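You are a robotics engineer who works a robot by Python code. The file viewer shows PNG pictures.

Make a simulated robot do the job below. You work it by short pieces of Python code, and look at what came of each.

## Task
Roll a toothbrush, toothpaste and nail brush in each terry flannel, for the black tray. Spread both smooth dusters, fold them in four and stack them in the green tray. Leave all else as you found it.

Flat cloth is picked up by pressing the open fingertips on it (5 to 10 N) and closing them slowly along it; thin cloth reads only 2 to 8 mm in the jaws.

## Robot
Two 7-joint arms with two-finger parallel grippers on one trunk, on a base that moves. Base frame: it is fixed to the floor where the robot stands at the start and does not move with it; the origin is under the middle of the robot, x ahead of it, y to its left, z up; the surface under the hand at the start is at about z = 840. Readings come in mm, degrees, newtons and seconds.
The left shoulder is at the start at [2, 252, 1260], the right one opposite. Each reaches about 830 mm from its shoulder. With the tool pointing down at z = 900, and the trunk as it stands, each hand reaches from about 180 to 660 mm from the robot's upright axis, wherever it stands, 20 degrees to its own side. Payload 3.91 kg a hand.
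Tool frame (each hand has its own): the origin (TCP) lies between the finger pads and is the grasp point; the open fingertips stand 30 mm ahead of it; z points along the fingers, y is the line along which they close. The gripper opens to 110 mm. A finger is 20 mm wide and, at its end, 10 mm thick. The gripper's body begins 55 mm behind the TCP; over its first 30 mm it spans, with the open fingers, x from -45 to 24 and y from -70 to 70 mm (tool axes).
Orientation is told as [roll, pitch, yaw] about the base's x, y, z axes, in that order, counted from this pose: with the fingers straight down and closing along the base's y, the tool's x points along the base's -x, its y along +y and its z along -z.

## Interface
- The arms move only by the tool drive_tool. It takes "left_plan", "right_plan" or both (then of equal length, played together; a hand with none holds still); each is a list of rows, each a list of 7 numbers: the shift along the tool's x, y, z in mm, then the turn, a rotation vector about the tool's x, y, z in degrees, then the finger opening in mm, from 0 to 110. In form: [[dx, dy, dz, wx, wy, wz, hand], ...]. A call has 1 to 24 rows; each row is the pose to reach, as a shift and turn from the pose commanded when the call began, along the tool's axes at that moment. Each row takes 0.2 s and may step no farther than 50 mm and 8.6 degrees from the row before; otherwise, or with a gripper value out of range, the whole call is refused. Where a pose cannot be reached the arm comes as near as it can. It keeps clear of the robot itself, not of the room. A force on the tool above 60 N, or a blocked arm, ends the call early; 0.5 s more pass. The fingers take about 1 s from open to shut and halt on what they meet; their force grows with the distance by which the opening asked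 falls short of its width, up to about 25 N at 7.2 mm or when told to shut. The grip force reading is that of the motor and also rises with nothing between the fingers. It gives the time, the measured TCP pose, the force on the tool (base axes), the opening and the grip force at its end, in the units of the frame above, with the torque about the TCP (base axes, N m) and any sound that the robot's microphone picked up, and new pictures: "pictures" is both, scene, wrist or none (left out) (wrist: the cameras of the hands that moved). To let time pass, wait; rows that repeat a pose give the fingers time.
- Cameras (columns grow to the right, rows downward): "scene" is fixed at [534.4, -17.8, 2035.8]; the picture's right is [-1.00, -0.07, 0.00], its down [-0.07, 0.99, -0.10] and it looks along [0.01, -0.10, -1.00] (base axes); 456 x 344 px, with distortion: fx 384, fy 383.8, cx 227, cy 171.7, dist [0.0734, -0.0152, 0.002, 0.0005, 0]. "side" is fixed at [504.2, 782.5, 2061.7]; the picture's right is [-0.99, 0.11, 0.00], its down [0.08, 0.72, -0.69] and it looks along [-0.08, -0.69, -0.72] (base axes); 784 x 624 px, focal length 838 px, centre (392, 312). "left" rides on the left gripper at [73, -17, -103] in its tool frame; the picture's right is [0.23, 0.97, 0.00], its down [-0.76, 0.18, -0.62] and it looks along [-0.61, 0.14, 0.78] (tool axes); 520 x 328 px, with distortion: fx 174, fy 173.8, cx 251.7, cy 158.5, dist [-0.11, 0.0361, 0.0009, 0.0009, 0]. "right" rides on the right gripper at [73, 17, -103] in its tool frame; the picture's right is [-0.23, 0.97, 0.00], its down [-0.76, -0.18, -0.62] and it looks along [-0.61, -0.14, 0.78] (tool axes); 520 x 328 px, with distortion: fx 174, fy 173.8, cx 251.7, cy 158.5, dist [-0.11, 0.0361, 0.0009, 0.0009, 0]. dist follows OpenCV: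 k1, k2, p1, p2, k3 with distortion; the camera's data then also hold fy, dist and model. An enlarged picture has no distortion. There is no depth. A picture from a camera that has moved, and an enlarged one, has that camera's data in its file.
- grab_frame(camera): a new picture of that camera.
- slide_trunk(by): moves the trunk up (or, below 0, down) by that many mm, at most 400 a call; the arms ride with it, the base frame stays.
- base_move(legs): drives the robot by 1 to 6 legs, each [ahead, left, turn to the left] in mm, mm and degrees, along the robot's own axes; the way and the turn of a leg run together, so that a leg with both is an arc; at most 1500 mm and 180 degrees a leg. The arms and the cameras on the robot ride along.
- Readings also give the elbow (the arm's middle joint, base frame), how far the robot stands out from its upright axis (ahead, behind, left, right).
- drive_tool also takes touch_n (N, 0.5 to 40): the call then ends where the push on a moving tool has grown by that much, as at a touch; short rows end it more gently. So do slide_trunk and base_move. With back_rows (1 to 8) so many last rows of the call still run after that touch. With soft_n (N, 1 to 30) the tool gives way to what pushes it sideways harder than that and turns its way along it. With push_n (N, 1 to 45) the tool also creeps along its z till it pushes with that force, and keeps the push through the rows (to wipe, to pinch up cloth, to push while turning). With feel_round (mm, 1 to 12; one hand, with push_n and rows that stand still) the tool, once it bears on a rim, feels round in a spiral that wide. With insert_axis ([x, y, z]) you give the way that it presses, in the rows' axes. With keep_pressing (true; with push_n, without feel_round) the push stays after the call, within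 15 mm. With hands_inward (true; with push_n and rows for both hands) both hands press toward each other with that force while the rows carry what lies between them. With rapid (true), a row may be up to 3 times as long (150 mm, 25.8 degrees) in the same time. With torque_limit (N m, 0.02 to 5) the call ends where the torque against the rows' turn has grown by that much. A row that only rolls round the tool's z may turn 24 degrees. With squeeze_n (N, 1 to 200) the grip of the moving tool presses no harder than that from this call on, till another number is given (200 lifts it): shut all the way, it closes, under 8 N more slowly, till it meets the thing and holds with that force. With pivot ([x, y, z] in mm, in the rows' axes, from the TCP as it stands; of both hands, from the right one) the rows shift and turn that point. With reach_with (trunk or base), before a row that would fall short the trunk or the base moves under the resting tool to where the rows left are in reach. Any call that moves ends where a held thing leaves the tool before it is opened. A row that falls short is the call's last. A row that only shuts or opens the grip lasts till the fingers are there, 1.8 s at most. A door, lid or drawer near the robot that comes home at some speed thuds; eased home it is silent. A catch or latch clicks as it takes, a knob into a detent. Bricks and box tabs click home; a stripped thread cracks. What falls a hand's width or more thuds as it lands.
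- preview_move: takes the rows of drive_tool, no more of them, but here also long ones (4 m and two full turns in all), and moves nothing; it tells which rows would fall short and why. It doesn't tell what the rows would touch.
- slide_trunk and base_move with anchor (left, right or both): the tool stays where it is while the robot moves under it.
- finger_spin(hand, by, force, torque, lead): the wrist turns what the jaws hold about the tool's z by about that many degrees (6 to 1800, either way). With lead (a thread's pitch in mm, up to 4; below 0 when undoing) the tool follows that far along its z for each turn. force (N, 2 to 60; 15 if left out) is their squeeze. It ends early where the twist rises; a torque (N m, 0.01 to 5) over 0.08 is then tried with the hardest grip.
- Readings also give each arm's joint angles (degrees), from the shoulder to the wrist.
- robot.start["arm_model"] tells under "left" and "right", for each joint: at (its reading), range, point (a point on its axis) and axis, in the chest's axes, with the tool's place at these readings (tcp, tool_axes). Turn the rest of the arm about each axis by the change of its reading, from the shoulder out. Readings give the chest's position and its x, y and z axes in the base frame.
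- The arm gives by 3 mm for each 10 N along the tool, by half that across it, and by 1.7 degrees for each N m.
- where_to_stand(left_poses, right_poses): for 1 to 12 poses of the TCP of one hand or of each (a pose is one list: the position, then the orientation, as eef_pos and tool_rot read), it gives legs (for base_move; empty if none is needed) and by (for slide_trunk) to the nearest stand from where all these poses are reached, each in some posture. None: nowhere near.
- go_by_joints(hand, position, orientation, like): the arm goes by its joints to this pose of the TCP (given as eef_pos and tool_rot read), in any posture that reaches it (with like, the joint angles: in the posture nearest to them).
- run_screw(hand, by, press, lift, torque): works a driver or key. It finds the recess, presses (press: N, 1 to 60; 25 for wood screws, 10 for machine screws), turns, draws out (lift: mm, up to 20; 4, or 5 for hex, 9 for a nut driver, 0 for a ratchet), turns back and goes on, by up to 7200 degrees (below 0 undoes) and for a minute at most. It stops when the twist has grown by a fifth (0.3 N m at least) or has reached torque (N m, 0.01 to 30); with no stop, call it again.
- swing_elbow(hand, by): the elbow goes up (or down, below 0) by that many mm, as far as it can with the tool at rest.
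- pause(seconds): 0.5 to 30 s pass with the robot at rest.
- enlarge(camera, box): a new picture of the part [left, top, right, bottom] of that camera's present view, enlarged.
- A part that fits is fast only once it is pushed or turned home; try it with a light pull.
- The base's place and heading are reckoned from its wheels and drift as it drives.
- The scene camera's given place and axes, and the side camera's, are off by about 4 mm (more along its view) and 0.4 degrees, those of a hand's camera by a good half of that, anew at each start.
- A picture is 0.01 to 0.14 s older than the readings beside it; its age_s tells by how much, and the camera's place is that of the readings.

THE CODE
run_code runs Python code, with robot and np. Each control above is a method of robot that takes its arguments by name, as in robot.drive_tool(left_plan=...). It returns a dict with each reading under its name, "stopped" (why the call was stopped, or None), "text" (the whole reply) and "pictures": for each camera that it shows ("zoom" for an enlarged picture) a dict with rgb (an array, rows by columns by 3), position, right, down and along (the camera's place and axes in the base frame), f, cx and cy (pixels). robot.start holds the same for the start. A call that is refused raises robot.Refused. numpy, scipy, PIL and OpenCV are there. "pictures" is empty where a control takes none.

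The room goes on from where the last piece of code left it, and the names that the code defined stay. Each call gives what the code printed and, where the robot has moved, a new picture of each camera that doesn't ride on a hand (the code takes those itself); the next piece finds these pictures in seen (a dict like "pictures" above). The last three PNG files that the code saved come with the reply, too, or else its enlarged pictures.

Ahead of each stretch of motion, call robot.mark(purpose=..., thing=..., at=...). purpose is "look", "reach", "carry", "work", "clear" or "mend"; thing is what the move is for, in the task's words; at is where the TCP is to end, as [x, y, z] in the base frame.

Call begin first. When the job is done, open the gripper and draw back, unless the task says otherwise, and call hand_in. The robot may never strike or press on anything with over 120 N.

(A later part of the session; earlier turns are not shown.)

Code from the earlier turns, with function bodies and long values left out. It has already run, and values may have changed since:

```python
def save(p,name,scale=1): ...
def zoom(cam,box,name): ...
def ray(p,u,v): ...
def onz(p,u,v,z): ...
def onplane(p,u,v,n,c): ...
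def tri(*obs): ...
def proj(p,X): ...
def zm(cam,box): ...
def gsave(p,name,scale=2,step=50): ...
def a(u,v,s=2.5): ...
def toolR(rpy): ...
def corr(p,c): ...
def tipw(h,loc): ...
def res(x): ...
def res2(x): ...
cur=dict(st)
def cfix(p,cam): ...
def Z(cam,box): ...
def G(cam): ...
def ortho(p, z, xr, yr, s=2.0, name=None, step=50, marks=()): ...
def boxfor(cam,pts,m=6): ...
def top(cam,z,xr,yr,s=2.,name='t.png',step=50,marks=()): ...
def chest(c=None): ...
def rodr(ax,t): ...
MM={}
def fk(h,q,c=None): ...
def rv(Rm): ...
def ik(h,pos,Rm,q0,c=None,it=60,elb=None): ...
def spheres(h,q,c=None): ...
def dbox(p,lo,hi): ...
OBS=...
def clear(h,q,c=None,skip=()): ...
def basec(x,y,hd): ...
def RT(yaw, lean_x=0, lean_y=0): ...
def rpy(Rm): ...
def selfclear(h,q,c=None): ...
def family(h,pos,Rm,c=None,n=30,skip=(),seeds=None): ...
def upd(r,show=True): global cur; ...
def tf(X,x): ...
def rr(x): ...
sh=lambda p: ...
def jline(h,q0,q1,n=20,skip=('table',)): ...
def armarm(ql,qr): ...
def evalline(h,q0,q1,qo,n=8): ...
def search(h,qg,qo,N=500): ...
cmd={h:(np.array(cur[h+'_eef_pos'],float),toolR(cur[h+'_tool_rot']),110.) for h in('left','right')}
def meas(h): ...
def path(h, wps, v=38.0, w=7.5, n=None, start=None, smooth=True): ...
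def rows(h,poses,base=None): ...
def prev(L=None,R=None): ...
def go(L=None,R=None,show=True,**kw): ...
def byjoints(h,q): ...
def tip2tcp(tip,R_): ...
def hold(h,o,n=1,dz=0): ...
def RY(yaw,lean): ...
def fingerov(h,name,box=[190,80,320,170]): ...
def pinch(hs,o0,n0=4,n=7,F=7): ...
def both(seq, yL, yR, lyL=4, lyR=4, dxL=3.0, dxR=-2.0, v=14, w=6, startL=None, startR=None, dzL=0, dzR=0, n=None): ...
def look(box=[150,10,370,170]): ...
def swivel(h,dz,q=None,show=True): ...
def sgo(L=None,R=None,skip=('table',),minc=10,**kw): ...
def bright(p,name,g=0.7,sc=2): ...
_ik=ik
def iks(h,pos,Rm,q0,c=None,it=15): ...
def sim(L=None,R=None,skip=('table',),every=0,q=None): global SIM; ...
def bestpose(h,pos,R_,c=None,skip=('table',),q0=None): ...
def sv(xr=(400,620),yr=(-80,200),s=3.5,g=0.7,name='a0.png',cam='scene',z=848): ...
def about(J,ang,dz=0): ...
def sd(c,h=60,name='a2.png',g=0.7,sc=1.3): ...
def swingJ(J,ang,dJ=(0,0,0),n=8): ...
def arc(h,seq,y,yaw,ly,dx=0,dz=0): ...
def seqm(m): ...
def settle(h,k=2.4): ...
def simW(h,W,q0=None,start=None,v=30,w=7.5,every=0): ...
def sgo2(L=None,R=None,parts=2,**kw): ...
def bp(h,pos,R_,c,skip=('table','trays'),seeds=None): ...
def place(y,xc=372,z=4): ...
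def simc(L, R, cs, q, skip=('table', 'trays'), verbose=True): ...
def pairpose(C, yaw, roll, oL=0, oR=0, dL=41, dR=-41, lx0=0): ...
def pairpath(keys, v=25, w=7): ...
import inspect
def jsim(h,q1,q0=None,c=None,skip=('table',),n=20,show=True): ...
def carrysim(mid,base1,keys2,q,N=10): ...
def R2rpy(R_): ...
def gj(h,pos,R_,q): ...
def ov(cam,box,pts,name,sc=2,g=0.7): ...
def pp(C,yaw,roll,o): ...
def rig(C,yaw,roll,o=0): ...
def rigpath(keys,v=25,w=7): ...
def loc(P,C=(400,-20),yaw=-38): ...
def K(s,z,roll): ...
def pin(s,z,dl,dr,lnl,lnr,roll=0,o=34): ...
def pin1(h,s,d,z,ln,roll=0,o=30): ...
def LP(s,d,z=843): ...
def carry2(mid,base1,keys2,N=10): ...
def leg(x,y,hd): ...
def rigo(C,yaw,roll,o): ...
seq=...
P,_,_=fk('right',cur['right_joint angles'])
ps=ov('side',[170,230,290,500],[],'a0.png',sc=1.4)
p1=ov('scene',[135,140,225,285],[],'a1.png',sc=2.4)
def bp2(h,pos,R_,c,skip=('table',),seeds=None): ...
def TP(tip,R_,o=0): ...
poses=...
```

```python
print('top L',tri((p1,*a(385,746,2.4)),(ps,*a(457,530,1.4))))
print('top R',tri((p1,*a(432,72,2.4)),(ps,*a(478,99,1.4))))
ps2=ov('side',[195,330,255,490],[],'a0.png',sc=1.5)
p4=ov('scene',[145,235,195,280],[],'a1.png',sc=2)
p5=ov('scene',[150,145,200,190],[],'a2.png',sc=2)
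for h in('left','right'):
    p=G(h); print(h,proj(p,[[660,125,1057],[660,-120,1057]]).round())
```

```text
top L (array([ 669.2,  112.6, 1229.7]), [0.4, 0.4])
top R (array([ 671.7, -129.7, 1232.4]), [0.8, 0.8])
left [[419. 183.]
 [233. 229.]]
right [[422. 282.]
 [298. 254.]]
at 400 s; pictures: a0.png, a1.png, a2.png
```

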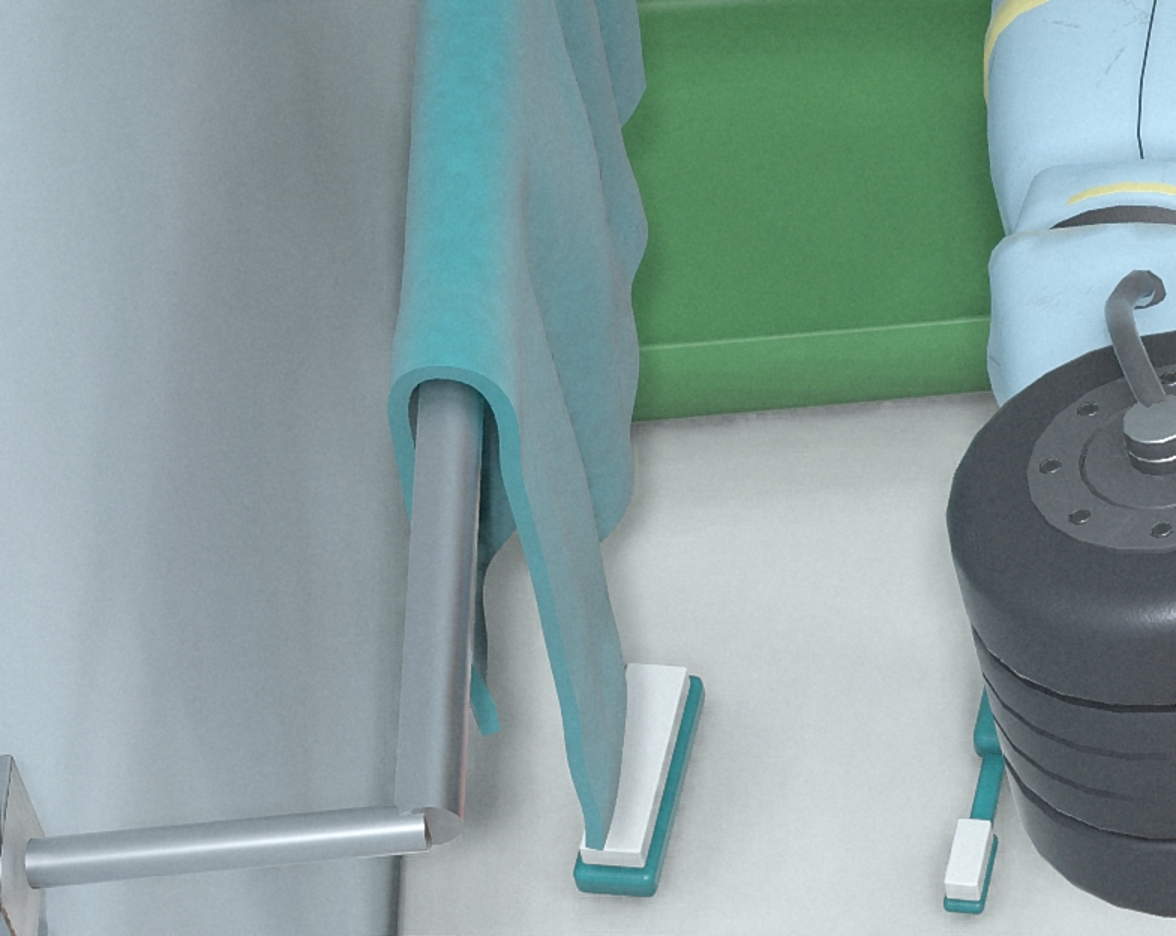

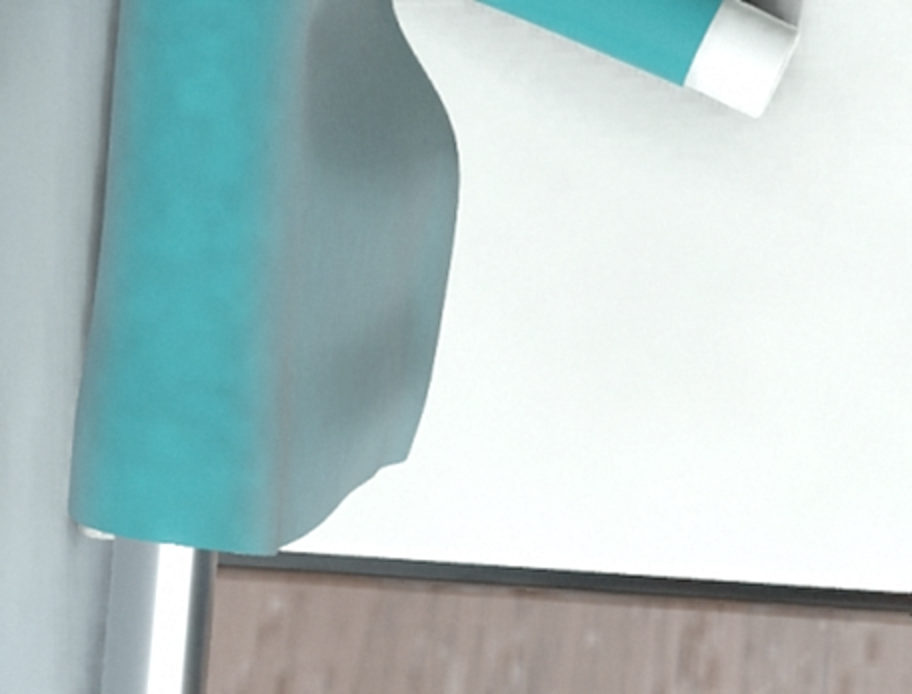

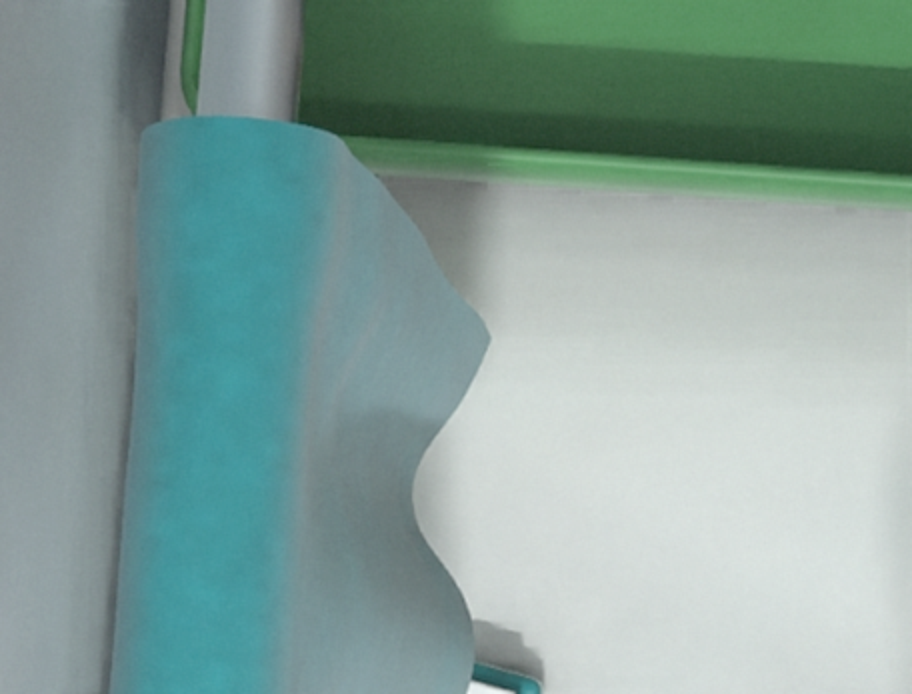

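```python
print(tri((p4,*a(405,460,2)),(ps2,*a(597,850,1.5))))
def ride(b1,q=None,N=12,skip=('table',)):
    b0=np.array(cur['robot x, y, heading']); q=q or {h:np.array(cur[h+'_joint angles']) for h in cmd}; w={h:(1e9,) for h in q}
    for t in np.linspace(0,1,N+1):
        c=basec(*(b0+(np.array(b1)-b0)*t))
        for h in q: w[h]=min(w[h],clear(h,q[h],c,skip)[0]+(round(t,2),))
    st_={h:(fk(h,q[h],c)[0][7],fk(h,q[h],c)[1],cmd[h][2]) for h in q}
    print('ride',w,{h:st_[h][0].round() for h in q}); return c,q,st_
B1=(34,148,-12)
c1,q0,S0=ride(B1)
def sync(WL,WR,sL,sR,**kw):
    # both hands through the same number of waypoints, leg by leg in step
    L=[];R=[]
    for wl,wr in zip(WL,WR):
        n=max(len(path('left',[wl],start=sL,**kw)),len(path('right',[wr],start=sR,**kw)))
        L+=path('left',[wl],start=sL,n=n); R+=path('right',[wr],start=sR,n=n); sL,sR=wl,wr
    return L,R
def two(x,z,lx,o,yl=98,yr=-94,ll=12,lr=-12): return TP([x,yl,z],RT(-90,lx,ll),o),TP([x,yr,z],RT(90,lx,lr),o)
W=[two(560,1020,-60,44,130,-50,15,-15),two(625,1058,-118,44),two(676,1066,-118,44)]
L,R=sync([w[0] for w in W],[w[1] for w in W],S0['left'],S0['right']); print(len(L))
sk=('table','teal')
q1=simc(L,R,c1,q0,skip=('teal',))
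W2=[two(600,1130,-105,0,102,-98),two(480,1200,-85,0,110,-90),two(385,1215,-65,0,120,-80),two(520,1190,-55,0,125,-75),two(555,1165,-50,0,125,-75),two(420,1010,-35,0,125,-75),two(268,852,-8,0,125,-75,10,-18)]
sL,sR=L[-1],R[-1]; q=q1
for w in W2:
    L2,R2=sync([w[0]],[w[1]],sL,sR); sL,sR=w; print(w[0][0].round()); q=simc(L2,R2,c1,q,skip=sk)
```

```text
(array([ 662. ,  125.3, 1061.6]), [0.5, 0.5])
ride {'left': (11, 'teal', 'hand', np.float64(0.75)), 'right': (60, 'trays', 'up', np.float64(1.0))} {'left': array([556., 130., 952.]), 'right': array([473.,  68., 950.])}
19
   left {'c': (51, 'box', 'fore', 16), 's': 165, 'e': 0.1} [  73.   16. -107.   71.  -54.  -81.   32.] [ 390.  392. 1120.]
   right {'c': (-18, 'frame', 'up', 8), 's': 55, 'e': 0.1} [ 38.  -4.  -7.  59. -31.  32. -61.] [ 179. -116.  991.]
   arm-arm 75
[ 572.  108. 1122.]
   left {'c': (82, 'box', 'fore', 0), 's': 178, 'e': 0.1} [  78.   25. -101.  106.  -38.  -88.   11.] [ 399.  446. 1155.]
   right {'c': (35, 'frame', 'up', 2), 's': 75, 'e': 0.2} [ 33.  23. -31. 101. -28. -12. -35.] [ 113. -245.  990.]
   arm-arm 150
[ 451.  116. 1203.]
   left {'c': (145, 'box', 'up', 2), 's': 75, 'e': 0} [  67.   20.  -73.  135.  -20. -108.  -22.] [ 381.  418. 1105.]
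   right {'c': (-84, 'frame', 'up', 3), 's': 143, 'e': 0.2} [ 47.  48. -43. 137.   9. -55. -35.] [  99. -364. 1094.]
   arm-arm 156
[ 358.  126. 1227.]
   left {'c': (91, 'box', 'up', 0), 's': -20, 'e': 28.2} [  33.  -21.  -50.  139.  -48. -113.  -73.] [203. 226. 996.]
   right {'c': (-115, 'frame', 'up', 2), 's': 107, 'e': 66.4} [ 81.  56. -55. 137.  54. -71. -32.] [ 127. -397. 1219.]
   arm-arm 151
[ 496.  131. 1207.]
   left {'c': (148, 'box', 'up', 3), 's': -9, 'e': 7.3} [  42.  -21.  -22.  126.  -26. -110.  -78.] [ 253.  227. 1024.]
   right {'c': (-105, 'frame', 'up', 0), 's': 102, 'e': 33.6} [ 80.  44. -60. 121.  49. -72. -36.] [ 183. -358. 1200.]
   arm-arm 156
[ 533.  131. 1184.]
   left {'c': (136, 'brail', 'hand', 1), 's': 39, 'e': 0} [  43.  -21.  -16.  118.  -22. -107.  -78.] [ 262.  229. 1029.]
   right {'c': (-56, 'grey', 'fore', 1), 's': 183, 'e': 0} [ 80.  40. -62. 111.  52. -71. -41.] [ 202. -341. 1197.]
   arm-arm 156
[ 403.  131. 1034.]
   left {'c': (148, 'box', 'up', 0), 's': -54, 'e': 0.3} [  12.  -19.  -29.  132.  -26. -107.  -71.] [116. 263. 954.]
   right {'c': (-96, 'frame', 'up', 5), 's': 171, 'e': 0} [ 64.  51. -68. 130.  47. -72. -30.] [ 128. -376. 1146.]
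   arm-arm 156
[264. 130. 881.]
   left {'c': (149, 'counter', 'hand', 5), 's': -84, 'e': 0} [ -13.  -18.  -31.  128.  -22. -104.  -64.] [-17. 298. 958.]
   right {'c': (-100, 'frame', 'up', 0), 's': 150, 'e': 0} [ 49.  58. -78. 129.  55. -64. -34.] [  61. -389. 1115.]
   arm-arm 158
at 400 s; pictures: none, as the robot has not moved
```

```python
import time
def clearv(h,q,c,skip=()):
    S=spheres(h,q,c); Pp=np.array([s[0] for s in S]); rr=np.array([s[1] for s in S]); ks=[k for k in OBS if k not in skip]
    lo=np.array([OBS[k][0] for k in ks],float); hi=np.array([OBS[k][1] for k in ks],float)
    d=np.linalg.norm(np.maximum(0,np.maximum(lo[None]-Pp[:,None],Pp[:,None]-hi[None])),axis=2)-rr[:,None]
    i,j=np.unravel_index(d.argmin(),d.shape); return round(d[i,j]),ks[j],S[i][2]
def trace(h,wps,q,c,skip=('teal',),v=45,w=10):
    q=np.array(q,float); out=[]; s=wps[0]
    for wp in wps[1:]:
        m=(1e9,); sc=1e9; em=0; jm=1e9
        for p,R_,_ in path(h,[wp],start=s,v=v,w=w):
            q,e,er=iks(h,p,R_,q,c); m=min(m,clearv(h,q,c,skip)); sc=min(sc,selfclear(h,q,c)); em=max(em,e+er); rg=MM[h][4]; jm=min(jm,(q-rg[:,0]).min(),(rg[:,1]-q).min())
        out.append((m,sc,round(em,1),round(jm),q.round().astype(int).tolist(),fk(h,q,c)[0][3].round().astype(int).tolist())); s=wp
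    return out
def postures(h,pose,c,seed,dzs=(-60,-30,0,30,60,100)):
    q,e,er=_ik(h,pose[0],pose[1],seed,c,it=60); P=fk(h,q,c)[0]; out=[]
    for dz in dzs:
        q2,e,er=ik(h,pose[0],pose[1],q,c,it=40,elb=P[3]+[0,0,dz*1.3]); q2,e,er=ik(h,pose[0],pose[1],q2,c,it=10)
        if e+er<1: out.append(q2)
    return out
def plan(yc=40):
    yl,yr=yc+102,yc-102
    return [two(272,852,-8,0,yl,yr,10,-20),two(420,1010,-42,0,yl,yr,12,-15),two(555,1165,-70,0,yl,yr),two(485,1380,-90,0,yl-20,yr-20),two(500,1280,-95,0,110,-90),two(580,1140,-108,0,102,-98),two(676,1068,-118,44),two(620,1058,-118,44)]
t0=time.time()
for b in((28,165,-12),):
    c=basec(*b); Wp=plan()
    for i,(h,seed) in enumerate((('left',[62,20,-98,123,45,-81,27]),('right',[12,28,-30,125,48,-98,-50]))):
        for q in postures(h,Wp[0][i],c,seed,(-40,0,50,110)):
            print(h,q.round(),fk(h,q,c)[0][3].round(),clearv(h,q,c,('table',)))
            for o in trace(h,[w[i] for w in Wp],q,c,skip=('teal',)): print('    ',*o)
print(time.time()-t0)
```

```text
left [ 57.  25. -93. 127.  38. -89.  21.] [ 338.  473. 1056.] (110, 'box', 'up')
     (105, 'table', 'hand') 76 0.1 11 [75, 27, -89, 133, 26, -101, 15] [388, 474, 1148]
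     (162, 'brail', 'hand') 104 0.0 12 [91, 31, -88, 124, 15, -93, 3] [403, 492, 1230]
     (183, 'brail', 'hand') 22 0.2 13 [128, 23, -94, 129, 30, -102, 11] [368, 457, 1424]
     (231, 'brail', 'hand') 33 0.1 11 [129, 14, -118, 130, 18, -104, 32] [373, 404, 1422]
     (162, 'box', 'fore') 73 0.4 10 [95, 16, -121, 105, -26, -100, 25] [413, 409, 1233]
     (61, 'table', 'wrist') 155 0.1 18 [83, 7, -127, 67, -37, -89, 42] [397, 363, 1165]
     (51, 'table', 'wrist') 157 0.0 17 [83, 9, -128, 78, -38, -98, 36] [397, 372, 1162]
left [  64.   24. -100.  127.   41.  -84.   27.] [ 361.  464. 1086.] (130, 'box', 'fore')
     (105, 'table', 'hand') 76 0.1 11 [83, 27, -97, 133, 30, -97, 22] [400, 470, 1184]
     (162, 'brail', 'hand') 104 0.0 12 [98, 31, -96, 124, 18, -91, 10] [405, 491, 1264]
     (183, 'brail', 'hand') 22 0.0 12 [126, 24, -92, 129, 29, -103, 9] [375, 456, 1412]
     (231, 'brail', 'hand') 33 0.1 11 [129, 14, -118, 130, 18, -104, 32] [372, 404, 1423]
     (159, 'box', 'fore') 72 0.8 10 [93, 17, -120, 105, -27, -100, 23] [413, 414, 1225]
     (61, 'table', 'wrist') 156 0.1 19 [82, 8, -125, 67, -38, -88, 41] [396, 366, 1161]
     (51, 'table', 'wrist') 158 0.0 18 [82, 10, -126, 78, -39, -97, 35] [396, 376, 1157]
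left [  75.   22. -110.  127.   44.  -77.   35.] [ 386.  446. 1130.] (140, 'box', 'fore')
     (105, 'table', 'hand') 76 0.1 11 [94, 25, -107, 133, 34, -92, 31] [410, 458, 1236]
     (162, 'brail', 'hand') 104 0.0 12 [109, 29, -106, 124, 22, -87, 19] [402, 483, 1314]
     (183, 'brail', 'hand') 22 0.0 13 [128, 23, -94, 129, 30, -102, 11] [368, 457, 1423]
     (231, 'brail', 'hand') 33 0.1 11 [129, 14, -118, 130, 18, -104, 32] [373, 405, 1422]
     (162, 'box', 'fore') 73 0.4 10 [95, 16, -122, 105, -26, -100, 25] [413, 409, 1233]
     (61, 'table', 'wrist') 155 0.1 18 [83, 7, -127, 67, -36, -89, 42] [397, 363, 1166]
     (51, 'table', 'wrist') 157 0.0 17 [83, 9, -128, 78, -38, -98, 36] [397, 371, 1163]
left [  86.   17. -121.  127.   46.  -68.   44.] [ 406.  413. 1185.] (145, 'counter', 'hand')
     (105, 'table', 'hand') 76 0.1 11 [107, 20, -118, 133, 38, -84, 42] [411, 432, 1301]
     (162, 'brail', 'hand') 94 0.0 12 [121, 24, -119, 124, 27, -82, 30] [390, 462, 1375]
     (183, 'brail', 'hand') 13 0.0 14 [142, 21, -106, 129, 37, -94, 22] [328, 454, 1480]
     (231, 'brail', 'hand') 24 0.0 12 [131, 13, -119, 130, 20, -103, 34] [367, 400, 1432]
     (164, 'box', 'wrist') 69 0.2 10 [100, 13, -128, 105, -20, -103, 31] [414, 391, 1260]
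     (61, 'table', 'wrist') 151 0.1 13 [87, 5, -134, 67, -30, -91, 45] [399, 349, 1181]
     (51, 'table', 'wrist') 153 0.0 12 [87, 6, -135, 78, -31, -101, 41] [400, 354, 1180]
right [  7.  32. -22. 127.  46. -95. -63.] [ -31. -249.  971.] (49, 'rwall', 'up')
     (33, 'grey', 'fore') 127 0.0 12 [25, 26, -22, 132, 34, -88, -65] [65, -241, 980]
     (29, 'grey', 'fore') 145 0.0 14 [43, 18, -23, 119, 23, -72, -71] [164, -214, 1019]
     (1, 'grey', 'up') 116 0.0 13 [61, 19, -14, 131, 28, -82, -68] [221, -238, 1096]
     (3, 'grey', 'fore') 126 0.1 11 [39, 22, -15, 132, 21, -58, -73] [136, -234, 1010]
     (16, 'grey', 'fore') 126 0.1 17 [27, 18, -21, 103, 15, -7, -83] [90, -202, 970]
     (24, 'trays', 'wrist') 116 0.2 32 [44, 9, -30, 57, 13, 31, -83] [181, -165, 1010]
     (10, 'trays', 'fore') 111 0.0 34 [32, 13, -27, 73, 13, 26, -86] [124, -177, 977]
right [  9.  36. -26. 127.  48. -91. -60.] [ -26. -270.  984.] (28, 'rwall', 'up')
     (20, 'frame', 'up') 135 0.0 12 [27, 30, -25, 132, 35, -86, -61] [66, -260, 992]
     (21, 'grey', 'fore') 150 0.0 14 [45, 21, -26, 119, 24, -71, -67] [164, -230, 1027]
     (-11, 'grey', 'up') 116 0.0 13 [62, 22, -17, 131, 29, -80, -65] [215, -254, 1104]
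     (-11, 'grey', 'fore') 126 0.1 11 [40, 25, -17, 132, 20, -57, -69] [133, -250, 1019]
     (10, 'grey', 'fore') 129 0.1 17 [27, 19, -21, 103, 10, -7, -78] [90, -205, 972]
     (24, 'trays', 'wrist') 111 0.2 31 [43, 8, -27, 57, 7, 31, -80] [180, -157, 1007]
     (9, 'trays', 'fore') 104 0.0 33 [32, 12, -24, 73, 7, 26, -82] [123, -169, 973]
right [ 14.  42. -33. 127.  52. -85. -54.] [ -14. -301. 1008.] (-3, 'rwall', 'up')
     (-9, 'frame', 'up') 146 0.0 12 [30, 36, -30, 132, 37, -82, -55] [70, -288, 1015]
     (-3, 'frame', 'up') 158 0.0 14 [47, 25, -31, 119, 25, -68, -62] [163, -254, 1044]
     (-29, 'grey', 'fore') 116 0.0 13 [63, 28, -21, 131, 30, -77, -60] [205, -279, 1119]
     (-32, 'grey', 'fore') 126 0.1 11 [42, 30, -21, 132, 18, -55, -62] [129, -276, 1036]
     (0, 'grey', 'fore') 133 0.1 17 [28, 20, -23, 103, 1, -7, -68] [91, -210, 974]
     (24, 'trays', 'wrist') 102 0.2 28 [42, 5, -21, 57, -3, 31, -74] [179, -145, 1003]
     (8, 'trays', 'fore') 94 0.0 30 [31, 9, -20, 73, -3, 26, -75] [122, -155, 969]
right [ 25.  51. -48. 127.  56. -75. -47.] [  11. -340. 1052.] (-42, 'rwall', 'up')
     (-49, 'frame', 'up') 162 0.0 12 [39, 45, -42, 132, 39, -74, -46] [78, -328, 1059]
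     (-42, 'frame', 'up') 169 0.0 14 [54, 33, -40, 119, 26, -64, -52] [163, -291, 1079]
     (-50, 'grey', 'fore') 116 0.0 13 [68, 37, -29, 131, 32, -71, -50] [186, -318, 1152]
     (-44, 'grey', 'fore') 126 0.1 11 [47, 39, -29, 132, 14, -52, -49] [121, -317, 1073]
     (-21, 'frame', 'up') 140 0.1 17 [29, 22, -25, 103, -15, -7, -51] [91, -220, 979]
     (24, 'trays', 'wrist') 86 0.1 23 [40, 0, -11, 57, -22, 32, -64] [180, -121, 998]
     (8, 'trays', 'fore') 73 0.0 25 [29, 4, -12, 73, -22, 27, -62] [122, -128, 963]
1.3606815338134766
at 400 s; pictures: none, as the robot has not moved
```

```python
rng=np.random.default_rng(0)
def mk(P_):
    yc=P_['yc']; yl,yr=yc+102,yc-102
    A=(TP([P_['axl'],P_['ayl'],P_['azl']],RT(P_['awl'],P_['alxl'],P_['alyl']),44),TP([P_['axr'],P_['ayr'],P_['azr']],RT(P_['awr'],P_['alxr'],P_['alyr']),44))
    lr=P_['lr']; pt=P_['pt']
    return [A,two(622,1060,pt,44,98,-94,12,lr),two(676,1068,pt,44,98,-94,12,lr),two(585,1140,-108,0,102+P_['s1'],-98+P_['s1'],12,lr),
      two(P_['hx']+15,1280,-95,0,102+P_['s2'],-98+P_['s2'],P_['hl'],P_['hr']),two(P_['hx'],1385,-90,0,102+P_['s3'],-100+P_['s3'],P_['hl'],P_['hr']),
      two(555,1165,P_['l1'],0,yl,yr,P_['ml'],P_['mr']),two(420,1010,P_['l2'],0,yl,yr,P_['ml'],P_['mr']),two(272,852,P_['l3'],0,yl,yr,P_['el'],P_['er'])]
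P0=dict(bx=28,by=165,bh=-12,yc=42,axl=570,ayl=130,azl=1010,awl=-110,alxl=-65,alyl=15,axr=560,ayr=-30,azr=1010,awr=75,alxr=-65,alyr=-10,lr=-6,pt=-117,s1=10,s2=40,s3=50,hx=495,hl=15,hr=-5,l1=-70,l2=-42,l3=-8,ml=14,mr=-10,el=10,er=-18)
SG=dict(bx=6,by=10,bh=3,yc=0,axl=15,ayl=15,azl=15,awl=10,alxl=8,alyl=6,axr=15,ayr=20,azr=15,awr=10,alxr=8,alyr=6,lr=4,pt=0,s1=5,s2=10,s3=10,hx=0,hl=5,hr=5,l1=5,l2=5,l3=3,ml=4,mr=4,el=4,er=4)
qc={h:np.array(cur[h+'_joint angles']) for h in cmd}
def ev(P_,show=False):
    if np.hypot(325-P_['bx'],188-P_['by'])<294 or P_['s1']>25 or abs(P_['lr'])>15: return -999
    c=basec(P_['bx'],P_['by'],P_['bh']); Wp=mk(P_); sc=[]
    for i,h in enumerate(('left','right')):
        F=fk(h,qc[h],c); T=trace(h,[(F[0][7],F[1],60)]+[w[i] for w in Wp],qc[h],c,v=60,w=12)
        if show:
            for o in T: print('  ',h,*o)
        sc+=[min(o[0][0],o[1],o[3]*4)-10*max(0,o[2]-1) for o in T]
    sc=np.array(sc); return -np.log(np.exp(-sc/8).sum())*8
t0=time.time(); best=(ev(P0),dict(P0)); print(best[0]); n=0
while time.time()-t0<40:
    P_={k:v+(rng.normal()*SG[k] if rng.random()<0.3 else 0) for k,v in best[1].items()}; s=ev(P_); n+=1
    if s>best[0]: best=(s,P_)
print(n,best[0],{k:round(v) for k,v in best[1].items()}); ev(best[1],True)
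```

```text
0.3171918607498724
code193:20: RuntimeWarning: overflow encountered in exp
  sc=np.array(sc); return -np.log(np.exp(-sc/8).sum())*8
80 15.079604824419112 {'bx': 18, 'by': 171, 'bh': -13, 'yc': 42, 'axl': 571, 'ayl': 109, 'azl': 1010, 'awl': -110, 'alxl': -55, 'alyl': 1, 'axr': 547, 'ayr': -9, 'azr': 1006, 'awr': 85, 'alxr': -46, 'alyr': -10, 'lr': -3, 'pt': -117, 's1': 15, 's2': 42, 's3': 42, 'hx': 495, 'hl': 12, 'hr': -9, 'l1': -71, 'l2': -46, 'l3': -3, 'ml': 8, 'mr': -7, 'el': 16, 'er': -15}
   left (98, 'brail', 'wrist') 176 0.2 29 [93, 16, -107, 100, 29, -86, -1] [407, 407, 1229]
   left (56, 'table', 'wrist') 160 0.1 20 [82, 10, -125, 77, -38, -95, 36] [391, 377, 1161]
   left (64, 'table', 'wrist') 156 0.1 22 [83, 8, -125, 65, -37, -86, 41] [390, 366, 1162]
   left (99, 'table', 'wrist') 170 0.1 17 [94, 19, -120, 105, -28, -98, 24] [407, 428, 1228]
   left (177, 'brail', 'hand') 69 0.2 12 [125, 23, -116, 132, 11, -102, 25] [377, 457, 1395]
   left (238, 'brail', 'hand') 36 0.1 12 [136, 28, -102, 129, 33, -94, 15] [340, 487, 1450]
   left (164, 'brail', 'hand') 56 0.0 15 [115, 24, -114, 121, 26, -89, 26] [394, 458, 1347]
   left (187, 'box', 'hand') 94 0.0 13 [100, 19, -114, 131, 35, -94, 38] [408, 425, 1266]
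   left (82, 'table', 'hand') 89 0.0 13 [80, 26, -114, 126, 46, -64, 35] [388, 467, 1158]
   right (52, 'frame', 'up') 89 0.0 26 [51, 22, -48, 104, 28, -73, -48] [167, -228, 1045]
   right (19, 'trays', 'fore') 34 0.3 18 [33, 8, -27, 72, 33, 25, -107] [121, -146, 975]
   right (38, 'trays', 'fore') 105 0.2 28 [44, 5, -31, 55, 32, 31, -103] [177, -139, 1012]
   right (49, 'trays', 'fore') 30 0.3 18 [24, -5, -8, 101, 33, -13, -123] [92, -70, 953]
   right (74, 'trays', 'up') 65 0.1 15 [38, 4, -14, 129, 11, -62, -84] [151, -133, 991]
   right (75, 'grey', 'fore') 109 0.0 15 [60, 1, -12, 127, 15, -87, -81] [238, -139, 1083]
   right (76, 'grey', 'fore') 93 0.0 18 [39, 3, -16, 117, 12, -75, -83] [158, -131, 995]
   right (74, 'trays', 'up') 80 0.0 12 [19, 9, -17, 132, 14, -93, -79] [48, -138, 944]
   right (56, 'frame', 'up') 83 0.0 12 [14, 29, -26, 123, 44, -103, -60] [-9, -234, 968]
at 400 s; pictures: none, as the robot has not moved
```

```python
PT=best[1]; B1=(18,171,-13)
ride(B1)
robot.mark(purpose='reach',thing='teal flannel',at=[650,98,1055])
r=robot.base_move(legs=[leg(*B1)]); upd(r); print(cur['robot x, y, heading'])
for h in cmd: cmd[h]=meas(h)+(60.,)
Wp=mk(PT)
L,R=sync([w[0] for w in Wp[:2]],[w[1] for w in Wp[:2]],cmd['left'],cmd['right'],v=40,w=8); print(len(L)); q=sim(L,R,skip=('teal',)); print(prev(L,R))
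sv((200,560),(-360,-130),2.6,name='a0.png',z=860)
```

```text
ride {'left': (23, 'teal', 'hand', np.float64(0.67)), 'right': (68, 'grey', 'wrist', np.float64(0.0))} {'left': array([540., 144., 952.]), 'right': array([456.,  84., 950.])}
t=401.7 stop=None
 l p=[543.3, 137.6, 953.0] rpy=[18.9, -13.1, -149.3] w=60.8 gf=0.0 F=[0.4, -0.2, 0.2] q=[85, 29, -95, 81, 93, -58, -84] el=[404, 476, 1197] clr=[(56, 'teal', 'hand'), (72, 'brail', 'wrist')]
 r p=[457.4, 78.7, 952.0] rpy=[-20.9, -28.0, 45.4] w=60.8 gf=0.0 F=[-0.2, 0.1, 0.1] q=[35, 2, -46, 104, 6, -91, -4] el=[133, -107, 977] clr=[(79, 'trays', 'up'), (165, 'grey', 'up')] ['stops so far: 2']
[20.6, 175.5, -14.1]
18
sim left {'c': (56, 'table', 'wrist', 17), 's': 162, 'e': 0.1} [  82.   11. -125.   78.  -38.  -97.   35.] [ 398.  378. 1161.]
sim right {'c': (30, 'trays', 'fore', 17), 's': 21, 'e': 0.2} [ 29.  -6.  -7.  71. -22.  24. -70.] [119. -74. 967.]
sim arm-arm 25
preview: every row is in reach
every row is in reach
at 402 s; pictures: scene, side, a0.png
```

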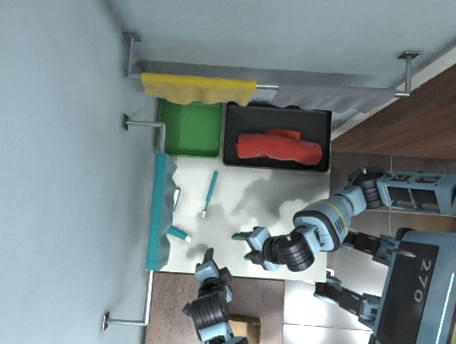

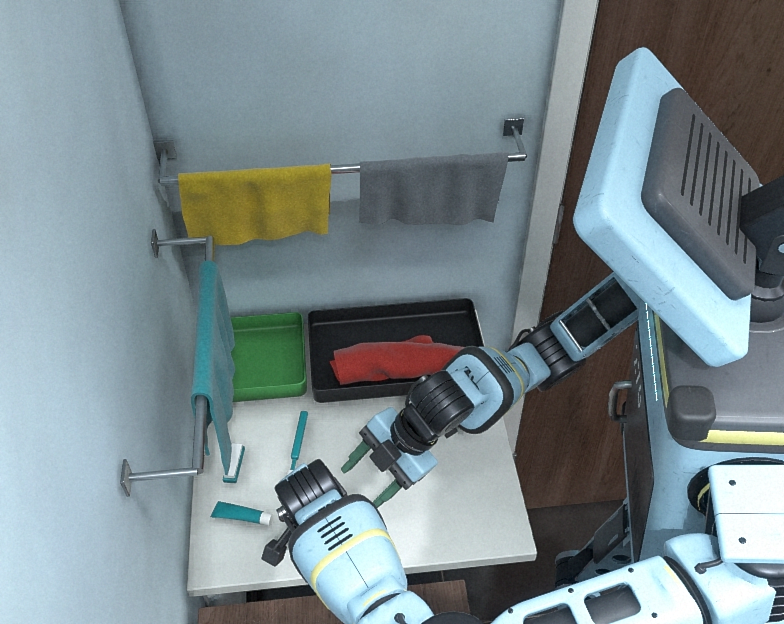

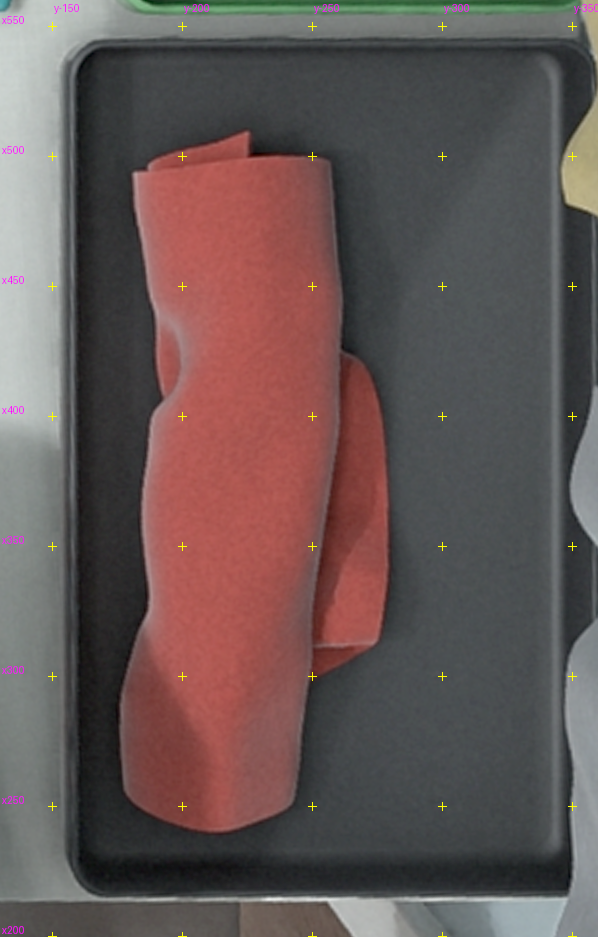

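```python
def full(Wp,show=True):
    for i,h in enumerate(('left','right')):
        T=trace(h,[cmd[h]]+[w[i] for w in Wp],cur[h+'_joint angles'],None,v=35,w=7)
        for o in T: print('  ',h,*o)
Wp=mk(PT)
Wp[0]=(TP([565,135,1010],RT(-110,-58,6),44),TP([540,-30,1010],RT(80,-46,-16),44))
Wp[1]=two(622,1060,-117,44,98,-94,12,-6); Wp[2]=two(676,1068,-117,44,98,-94,12,-6)
full(Wp)
L,R=sync([w[0] for w in Wp[:2]],[w[1] for w in Wp[:2]],cmd['left'],cmd['right'],v=40,w=8); print(len(L)); q=sim(L,R,skip=('teal',),every=3)
```

```text
left (88, 'brail', 'wrist') 185 0.1 29 [88, 25, -104, 110, 18, -86, -2] [409, 455, 1205]
   left (56, 'table', 'wrist') 165 0.0 22 [78, 13, -118, 78, -45, -93, 31] [392, 393, 1140]
   left (60, 'table', 'wrist') 161 0.0 26 [79, 11, -117, 67, -43, -84, 36] [393, 381, 1145]
   left (90, 'box', 'fore') 172 0.0 19 [87, 23, -112, 106, -33, -96, 17] [409, 444, 1197]
   left (171, 'brail', 'hand') 75 0.0 10 [101, 29, -93, 133, -3, -105, 1] [410, 478, 1279]
   left (228, 'brail', 'hand') 33 0.0 9 [111, 28, -77, 130, 20, -106, -7] [402, 472, 1341]
   left (164, 'brail', 'hand') 44 0.0 9 [91, 29, -89, 122, 13, -98, 4] [409, 477, 1231]
   left (181, 'brail', 'hand') 91 0.0 12 [86, 23, -101, 131, 28, -103, 27] [408, 444, 1195]
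   left (82, 'table', 'hand') 85 0.0 12 [66, 30, -100, 127, 43, -74, 26] [365, 491, 1099]
   right (37, 'frame', 'up') 84 0.0 26 [48, 25, -42, 104, 37, -69, -51] [145, -243, 1042]
   right (23, 'trays', 'fore') 49 0.1 19 [30, -4, -7, 71, -27, 26, -63] [120, -85, 968]
   right (29, 'trays', 'wrist') 58 0.0 16 [42, -7, -4, 53, -27, 31, -66] [177, -83, 1007]
   right (49, 'trays', 'fore') 59 0.3 18 [28, 7, -21, 100, -27, -11, -52] [92, -138, 961]
   right (16, 'grey', 'fore') 112 0.1 16 [49, 27, -32, 128, 7, -57, -53] [142, -257, 1051]
   right (-47, 'grey', 'up') 110 0.0 15 [69, 25, -29, 127, 23, -77, -55] [206, -262, 1139]
   right (-32, 'grey', 'up') 119 0.0 18 [51, 26, -38, 116, 18, -67, -55] [156, -251, 1058]
   right (-1, 'frame', 'up') 141 0.0 13 [35, 35, -40, 131, 25, -82, -49] [65, -281, 1022]
   right (-2, 'frame', 'up') 141 0.0 12 [24, 40, -42, 123, 52, -92, -50] [10, -290, 1013]
18
0 left [ 88.  31. -98.  88.  83. -53. -71.] [ 404.  488. 1208.] (90, 'brail', 'wrist')
0 right [ 37.   5. -46. 105.   9. -89.  -9.] [ 136. -125.  982.] (76, 'trays', 'up')
3 left [  91.   32. -103.  104.   48.  -57.  -31.] [ 405.  495. 1223.] (149, 'box', 'hand')
3 right [ 41.  14. -44. 107.  19. -81. -25.] [ 143. -180. 1003.] (86, 'trays', 'up')
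6 left [  89.   28. -103.  110.   24.  -78.   -7.] [ 408.  469. 1211.] (165, 'box', 'hand')
6 right [ 46.  22. -43. 106.  32. -72. -44.] [ 145. -229. 1031.] (51, 'frame', 'up')
9 left [  87.   24. -108.  108.    4.  -86.    4.] [ 408.  451. 1196.] (154, 'table', 'hand')
9 right [ 43.  26. -42. 105.  24. -55. -51.] [ 123. -243. 1025.] (37, 'frame', 'up')
12 left [  84.   22. -112.  102.  -17.  -88.   13.] [ 404.  438. 1177.] (121, 'box', 'fore')
12 right [ 35.  22. -37. 100.   1. -31. -50.] [  96. -218.  993.] (62, 'frame', 'up')
15 left [  80.   17. -116.   90.  -35.  -90.   23.] [ 399.  415. 1156.] (85, 'box', 'fore')
15 right [ 28.   8. -21.  86. -22.  -0. -52.] [  92. -139.  961.] (38, 'trays', 'fore')
sim left {'c': (56, 'table', 'wrist', 17), 's': 165, 'e': 0.1} [  78.   13. -118.   78.  -44.  -93.   31.] [ 393.  392. 1141.]
sim right {'c': (23, 'trays', 'fore', 17), 's': 48, 'e': 0.1} [ 30.  -4.  -7.  71. -28.  26. -62.] [120. -85. 968.]
sim arm-arm 72
at 402 s; pictures: none, as the robot has not moved
```

```python
def Wr(lr,lr2,hr):
    Wp=mk(PT); W=[w[1] for w in Wp[1:]]
    W[0]=two(622,1060,-117,44,98,-94,12,lr)[1]; W[1]=two(676,1068,-117,44,98,-94,12,lr)[1]
    W[2]=TP([585,-83,1140],RT(90,-108,lr2)); W[3]=TP([510,-56,1280],RT(90,-95,hr)); W[4]=TP([495,-58,1385],RT(90,-90,hr)); return W
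for lr in(-6,0):
  for j5 in(0,15,30):
    W=Wr(lr,0,0); q,e,er=_ik('right',W[0][0],W[0][1],[32,10,-25,72,j5,26,-78-j5],None,it=40)
    print('lr',lr,q.round(),fk('right',q)[0][3].round(),clearv('right',q,None,('teal',)),selfclear('right',q))
    for lr2,hr in((-10,-9),(-4,-6),(2,0),(6,5)):
        W=Wr(lr,lr2,hr); res=[]
        for v,w in((35,7),(12,2.5)):
            T=trace('right',W,q,None,v=v,w=w); res.append((min(o[0] for o in T),min(o[1] for o in T),min(o[3] for o in T),T[3][5]))
        print('    ',lr2,hr,res)
```

```text
lr -6 [ 32.   4. -19.  71.   1.  24. -82.] [ 119. -124.  971.] (18, 'trays', 'fore') 77
     -10 -9 [((20, 'grey', 'up'), 83, 12, [223, -201, 1101]), ((21, 'grey', 'up'), 79, 12, [224, -200, 1101])]
     -4 -6 [((26, 'trays', 'fore'), 70, 12, [235, -144, 1086]), ((21, 'trays', 'fore'), 70, 12, [235, -144, 1086])]
     2 0 [((26, 'trays', 'fore'), 26, 12, [240, -71, 1079]), ((21, 'trays', 'fore'), 21, 10, [240, -57, 1078])]
     6 5 [((26, 'trays', 'fore'), 26, 12, [242, -135, 1094]), ((21, 'trays', 'fore'), 9, 10, [240, -59, 1079])]
lr -6 [ 33.   7. -25.  71.  16.  24. -92.] [ 120. -143.  976.] (17, 'trays', 'fore') 91
     -10 -9 [((26, 'trays', 'fore'), 81, 12, [234, -141, 1083]), ((21, 'trays', 'fore'), 86, 12, [234, -147, 1084])]
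     -4 -6 [((26, 'trays', 'fore'), 30, 12, [240, -80, 1078]), ((21, 'trays', 'fore'), 37, 12, [240, -87, 1079])]
     2 0 [((26, 'trays', 'fore'), 3, 12, [240, -69, 1079]), ((21, 'trays', 'fore'), 4, 8, [239, -46, 1079])]
     6 5 [((26, 'trays', 'fore'), 24, 12, [240, -176, 1111]), ((21, 'trays', 'fore'), 11, 11, [240, -62, 1079])]
lr -6 [  35.   11.  -31.   71.   31.   26. -102.] [ 122. -162.  983.] (18, 'trays', 'fore') 106
     -10 -9 [((27, 'trays', 'fore'), 26, 12, [240, -83, 1079]), ((21, 'trays', 'fore'), 38, 12, [239, -95, 1079])]
     -4 -6 [((27, 'trays', 'fore'), 11, 12, [240, -70, 1079]), ((21, 'trays', 'fore'), 6, 9, [240, -57, 1079])]
     2 0 [((27, 'trays', 'fore'), 3, 12, [240, -68, 1078]), ((21, 'trays', 'fore'), 4, 8, [239, -46, 1079])]
     6 5 [((27, 'trays', 'fore'), 22, 12, [240, -168, 1107]), ((21, 'trays', 'fore'), 4, 9, [240, -52, 1079])]
lr 0 [ 30.  -2. -13.  71.   1.  23. -88.] [117. -89. 966.] (30, 'trays', 'fore') 51
     -10 -9 [((27, 'grey', 'up'), 60, 12, [225, -195, 1099]), ((29, 'grey', 'up'), 54, 12, [225, -193, 1098])]
     -4 -6 [((37, 'trays', 'fore'), 60, 12, [236, -137, 1084]), ((32, 'trays', 'fore'), 54, 12, [236, -136, 1084])]
     2 0 [((37, 'trays', 'fore'), 22, 12, [240, -71, 1079]), ((32, 'trays', 'fore'), 11, 8, [239, -48, 1079])]
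     6 5 [((37, 'trays', 'fore'), 17, 12, [241, -167, 1106]), ((32, 'trays', 'fore'), 3, 9, [239, -50, 1079])]
lr 0 [ 31.   1. -19.  71.  16.  23. -99.] [ 118. -108.  968.] (26, 'trays', 'fore') 65
     -10 -9 [((34, 'trays', 'fore'), 73, 12, [235, -135, 1082]), ((29, 'trays', 'fore'), 68, 12, [235, -139, 1083])]
     -4 -6 [((34, 'trays', 'fore'), 23, 12, [240, -73, 1079]), ((29, 'trays', 'fore'), 29, 12, [240, -79, 1078])]
     2 0 [((34, 'trays', 'fore'), 14, 12, [240, -68, 1079]), ((29, 'trays', 'fore'), 4, 8, [239, -45, 1079])]
     6 5 [((34, 'trays', 'fore'), 15, 12, [242, -109, 1086]), ((29, 'trays', 'fore'), 4, 9, [239, -51, 1079])]
lr 0 [  32.    5.  -25.   71.   31.   25. -109.] [ 119. -128.  973.] (23, 'trays', 'fore') 80
     -10 -9 [((32, 'trays', 'fore'), 20, 12, [240, -77, 1079]), ((27, 'trays', 'fore'), 30, 12, [240, -87, 1079])]
     -4 -6 [((32, 'trays', 'fore'), 21, 12, [240, -71, 1079]), ((27, 'trays', 'fore'), 6, 9, [240, -57, 1079])]
     2 0 [((-36, 'grey', 'up'), 31, 12, [222, -241, 1142]), ((27, 'trays', 'fore'), 3, 8, [239, -45, 1079])]
     6 5 [((32, 'trays', 'fore'), 14, 12, [242, -88, 1082]), ((27, 'trays', 'fore'), 5, 10, [240, -56, 1079])]
at 402 s; pictures: none, as the robot has not moved
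```

```python
Wp[1]=two(622,1060,-117,44,98,-94,12,-6)
L,R=sync([w[0] for w in Wp[:2]],[w[1] for w in Wp[:2]],cmd['left'],cmd['right'],v=40,w=8)
r=sgo(L,R,skip=('teal',))
hem=[((662,125.3,1061.6),'Lc'),((658,98,1060),'L'),((667,-94,1060),'R'),((657,-120,1060),'Rc')]
pl=ov('left',[130,0,400,200],hem[:2],'a0.png'); pr=ov('right',[110,0,380,200],hem[2:],'a1.png')
ps=sd((630,0,1070),150,'a2.png')
```

```text
sim left {'c': (56, 'table', 'wrist', 17), 's': 165, 'e': 0.1} [  78.   13. -118.   78.  -44.  -93.   31.] [ 393.  392. 1141.]
sim right {'c': (23, 'trays', 'fore', 17), 's': 48, 'e': 0.1} [ 30.  -4.  -7.  71. -28.  26. -62.] [120. -85. 968.]
sim arm-arm 72
preview: every row is in reach
t=406.5 stop=None
 l p=[596.7, 104.2, 1049.5] rpy=[116.6, 5.5, -100.7] w=44.0 gf=0.1 F=[0.0, -0.3, 0.3] q=[78, 14, -117, 78, -45, -92, 30] el=[392, 396, 1139] clr=[(67, 'box', 'fore'), (86, 'teal', 'hand')]
 r p=[596.0, -96.8, 1048.8] rpy=[-117.1, 2.6, 95.2] w=45.8 gf=0.0 F=[-0.1, 0.7, -0.1] q=[30, -3, -8, 71, -26, 25, -64] el=[121, -87, 968] clr=[(24, 'trays', 'fore'), (88, 'teal', 'hand')] ["left joints allow a turn about the tool's z of: [220.0, -150.0]", "right joints allow a turn about the tool's z of: [290.0, -70.0]", 'stops so far: 2']
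at 407 s; pictures: scene, side, a0.png, a1.png, a2.png
```

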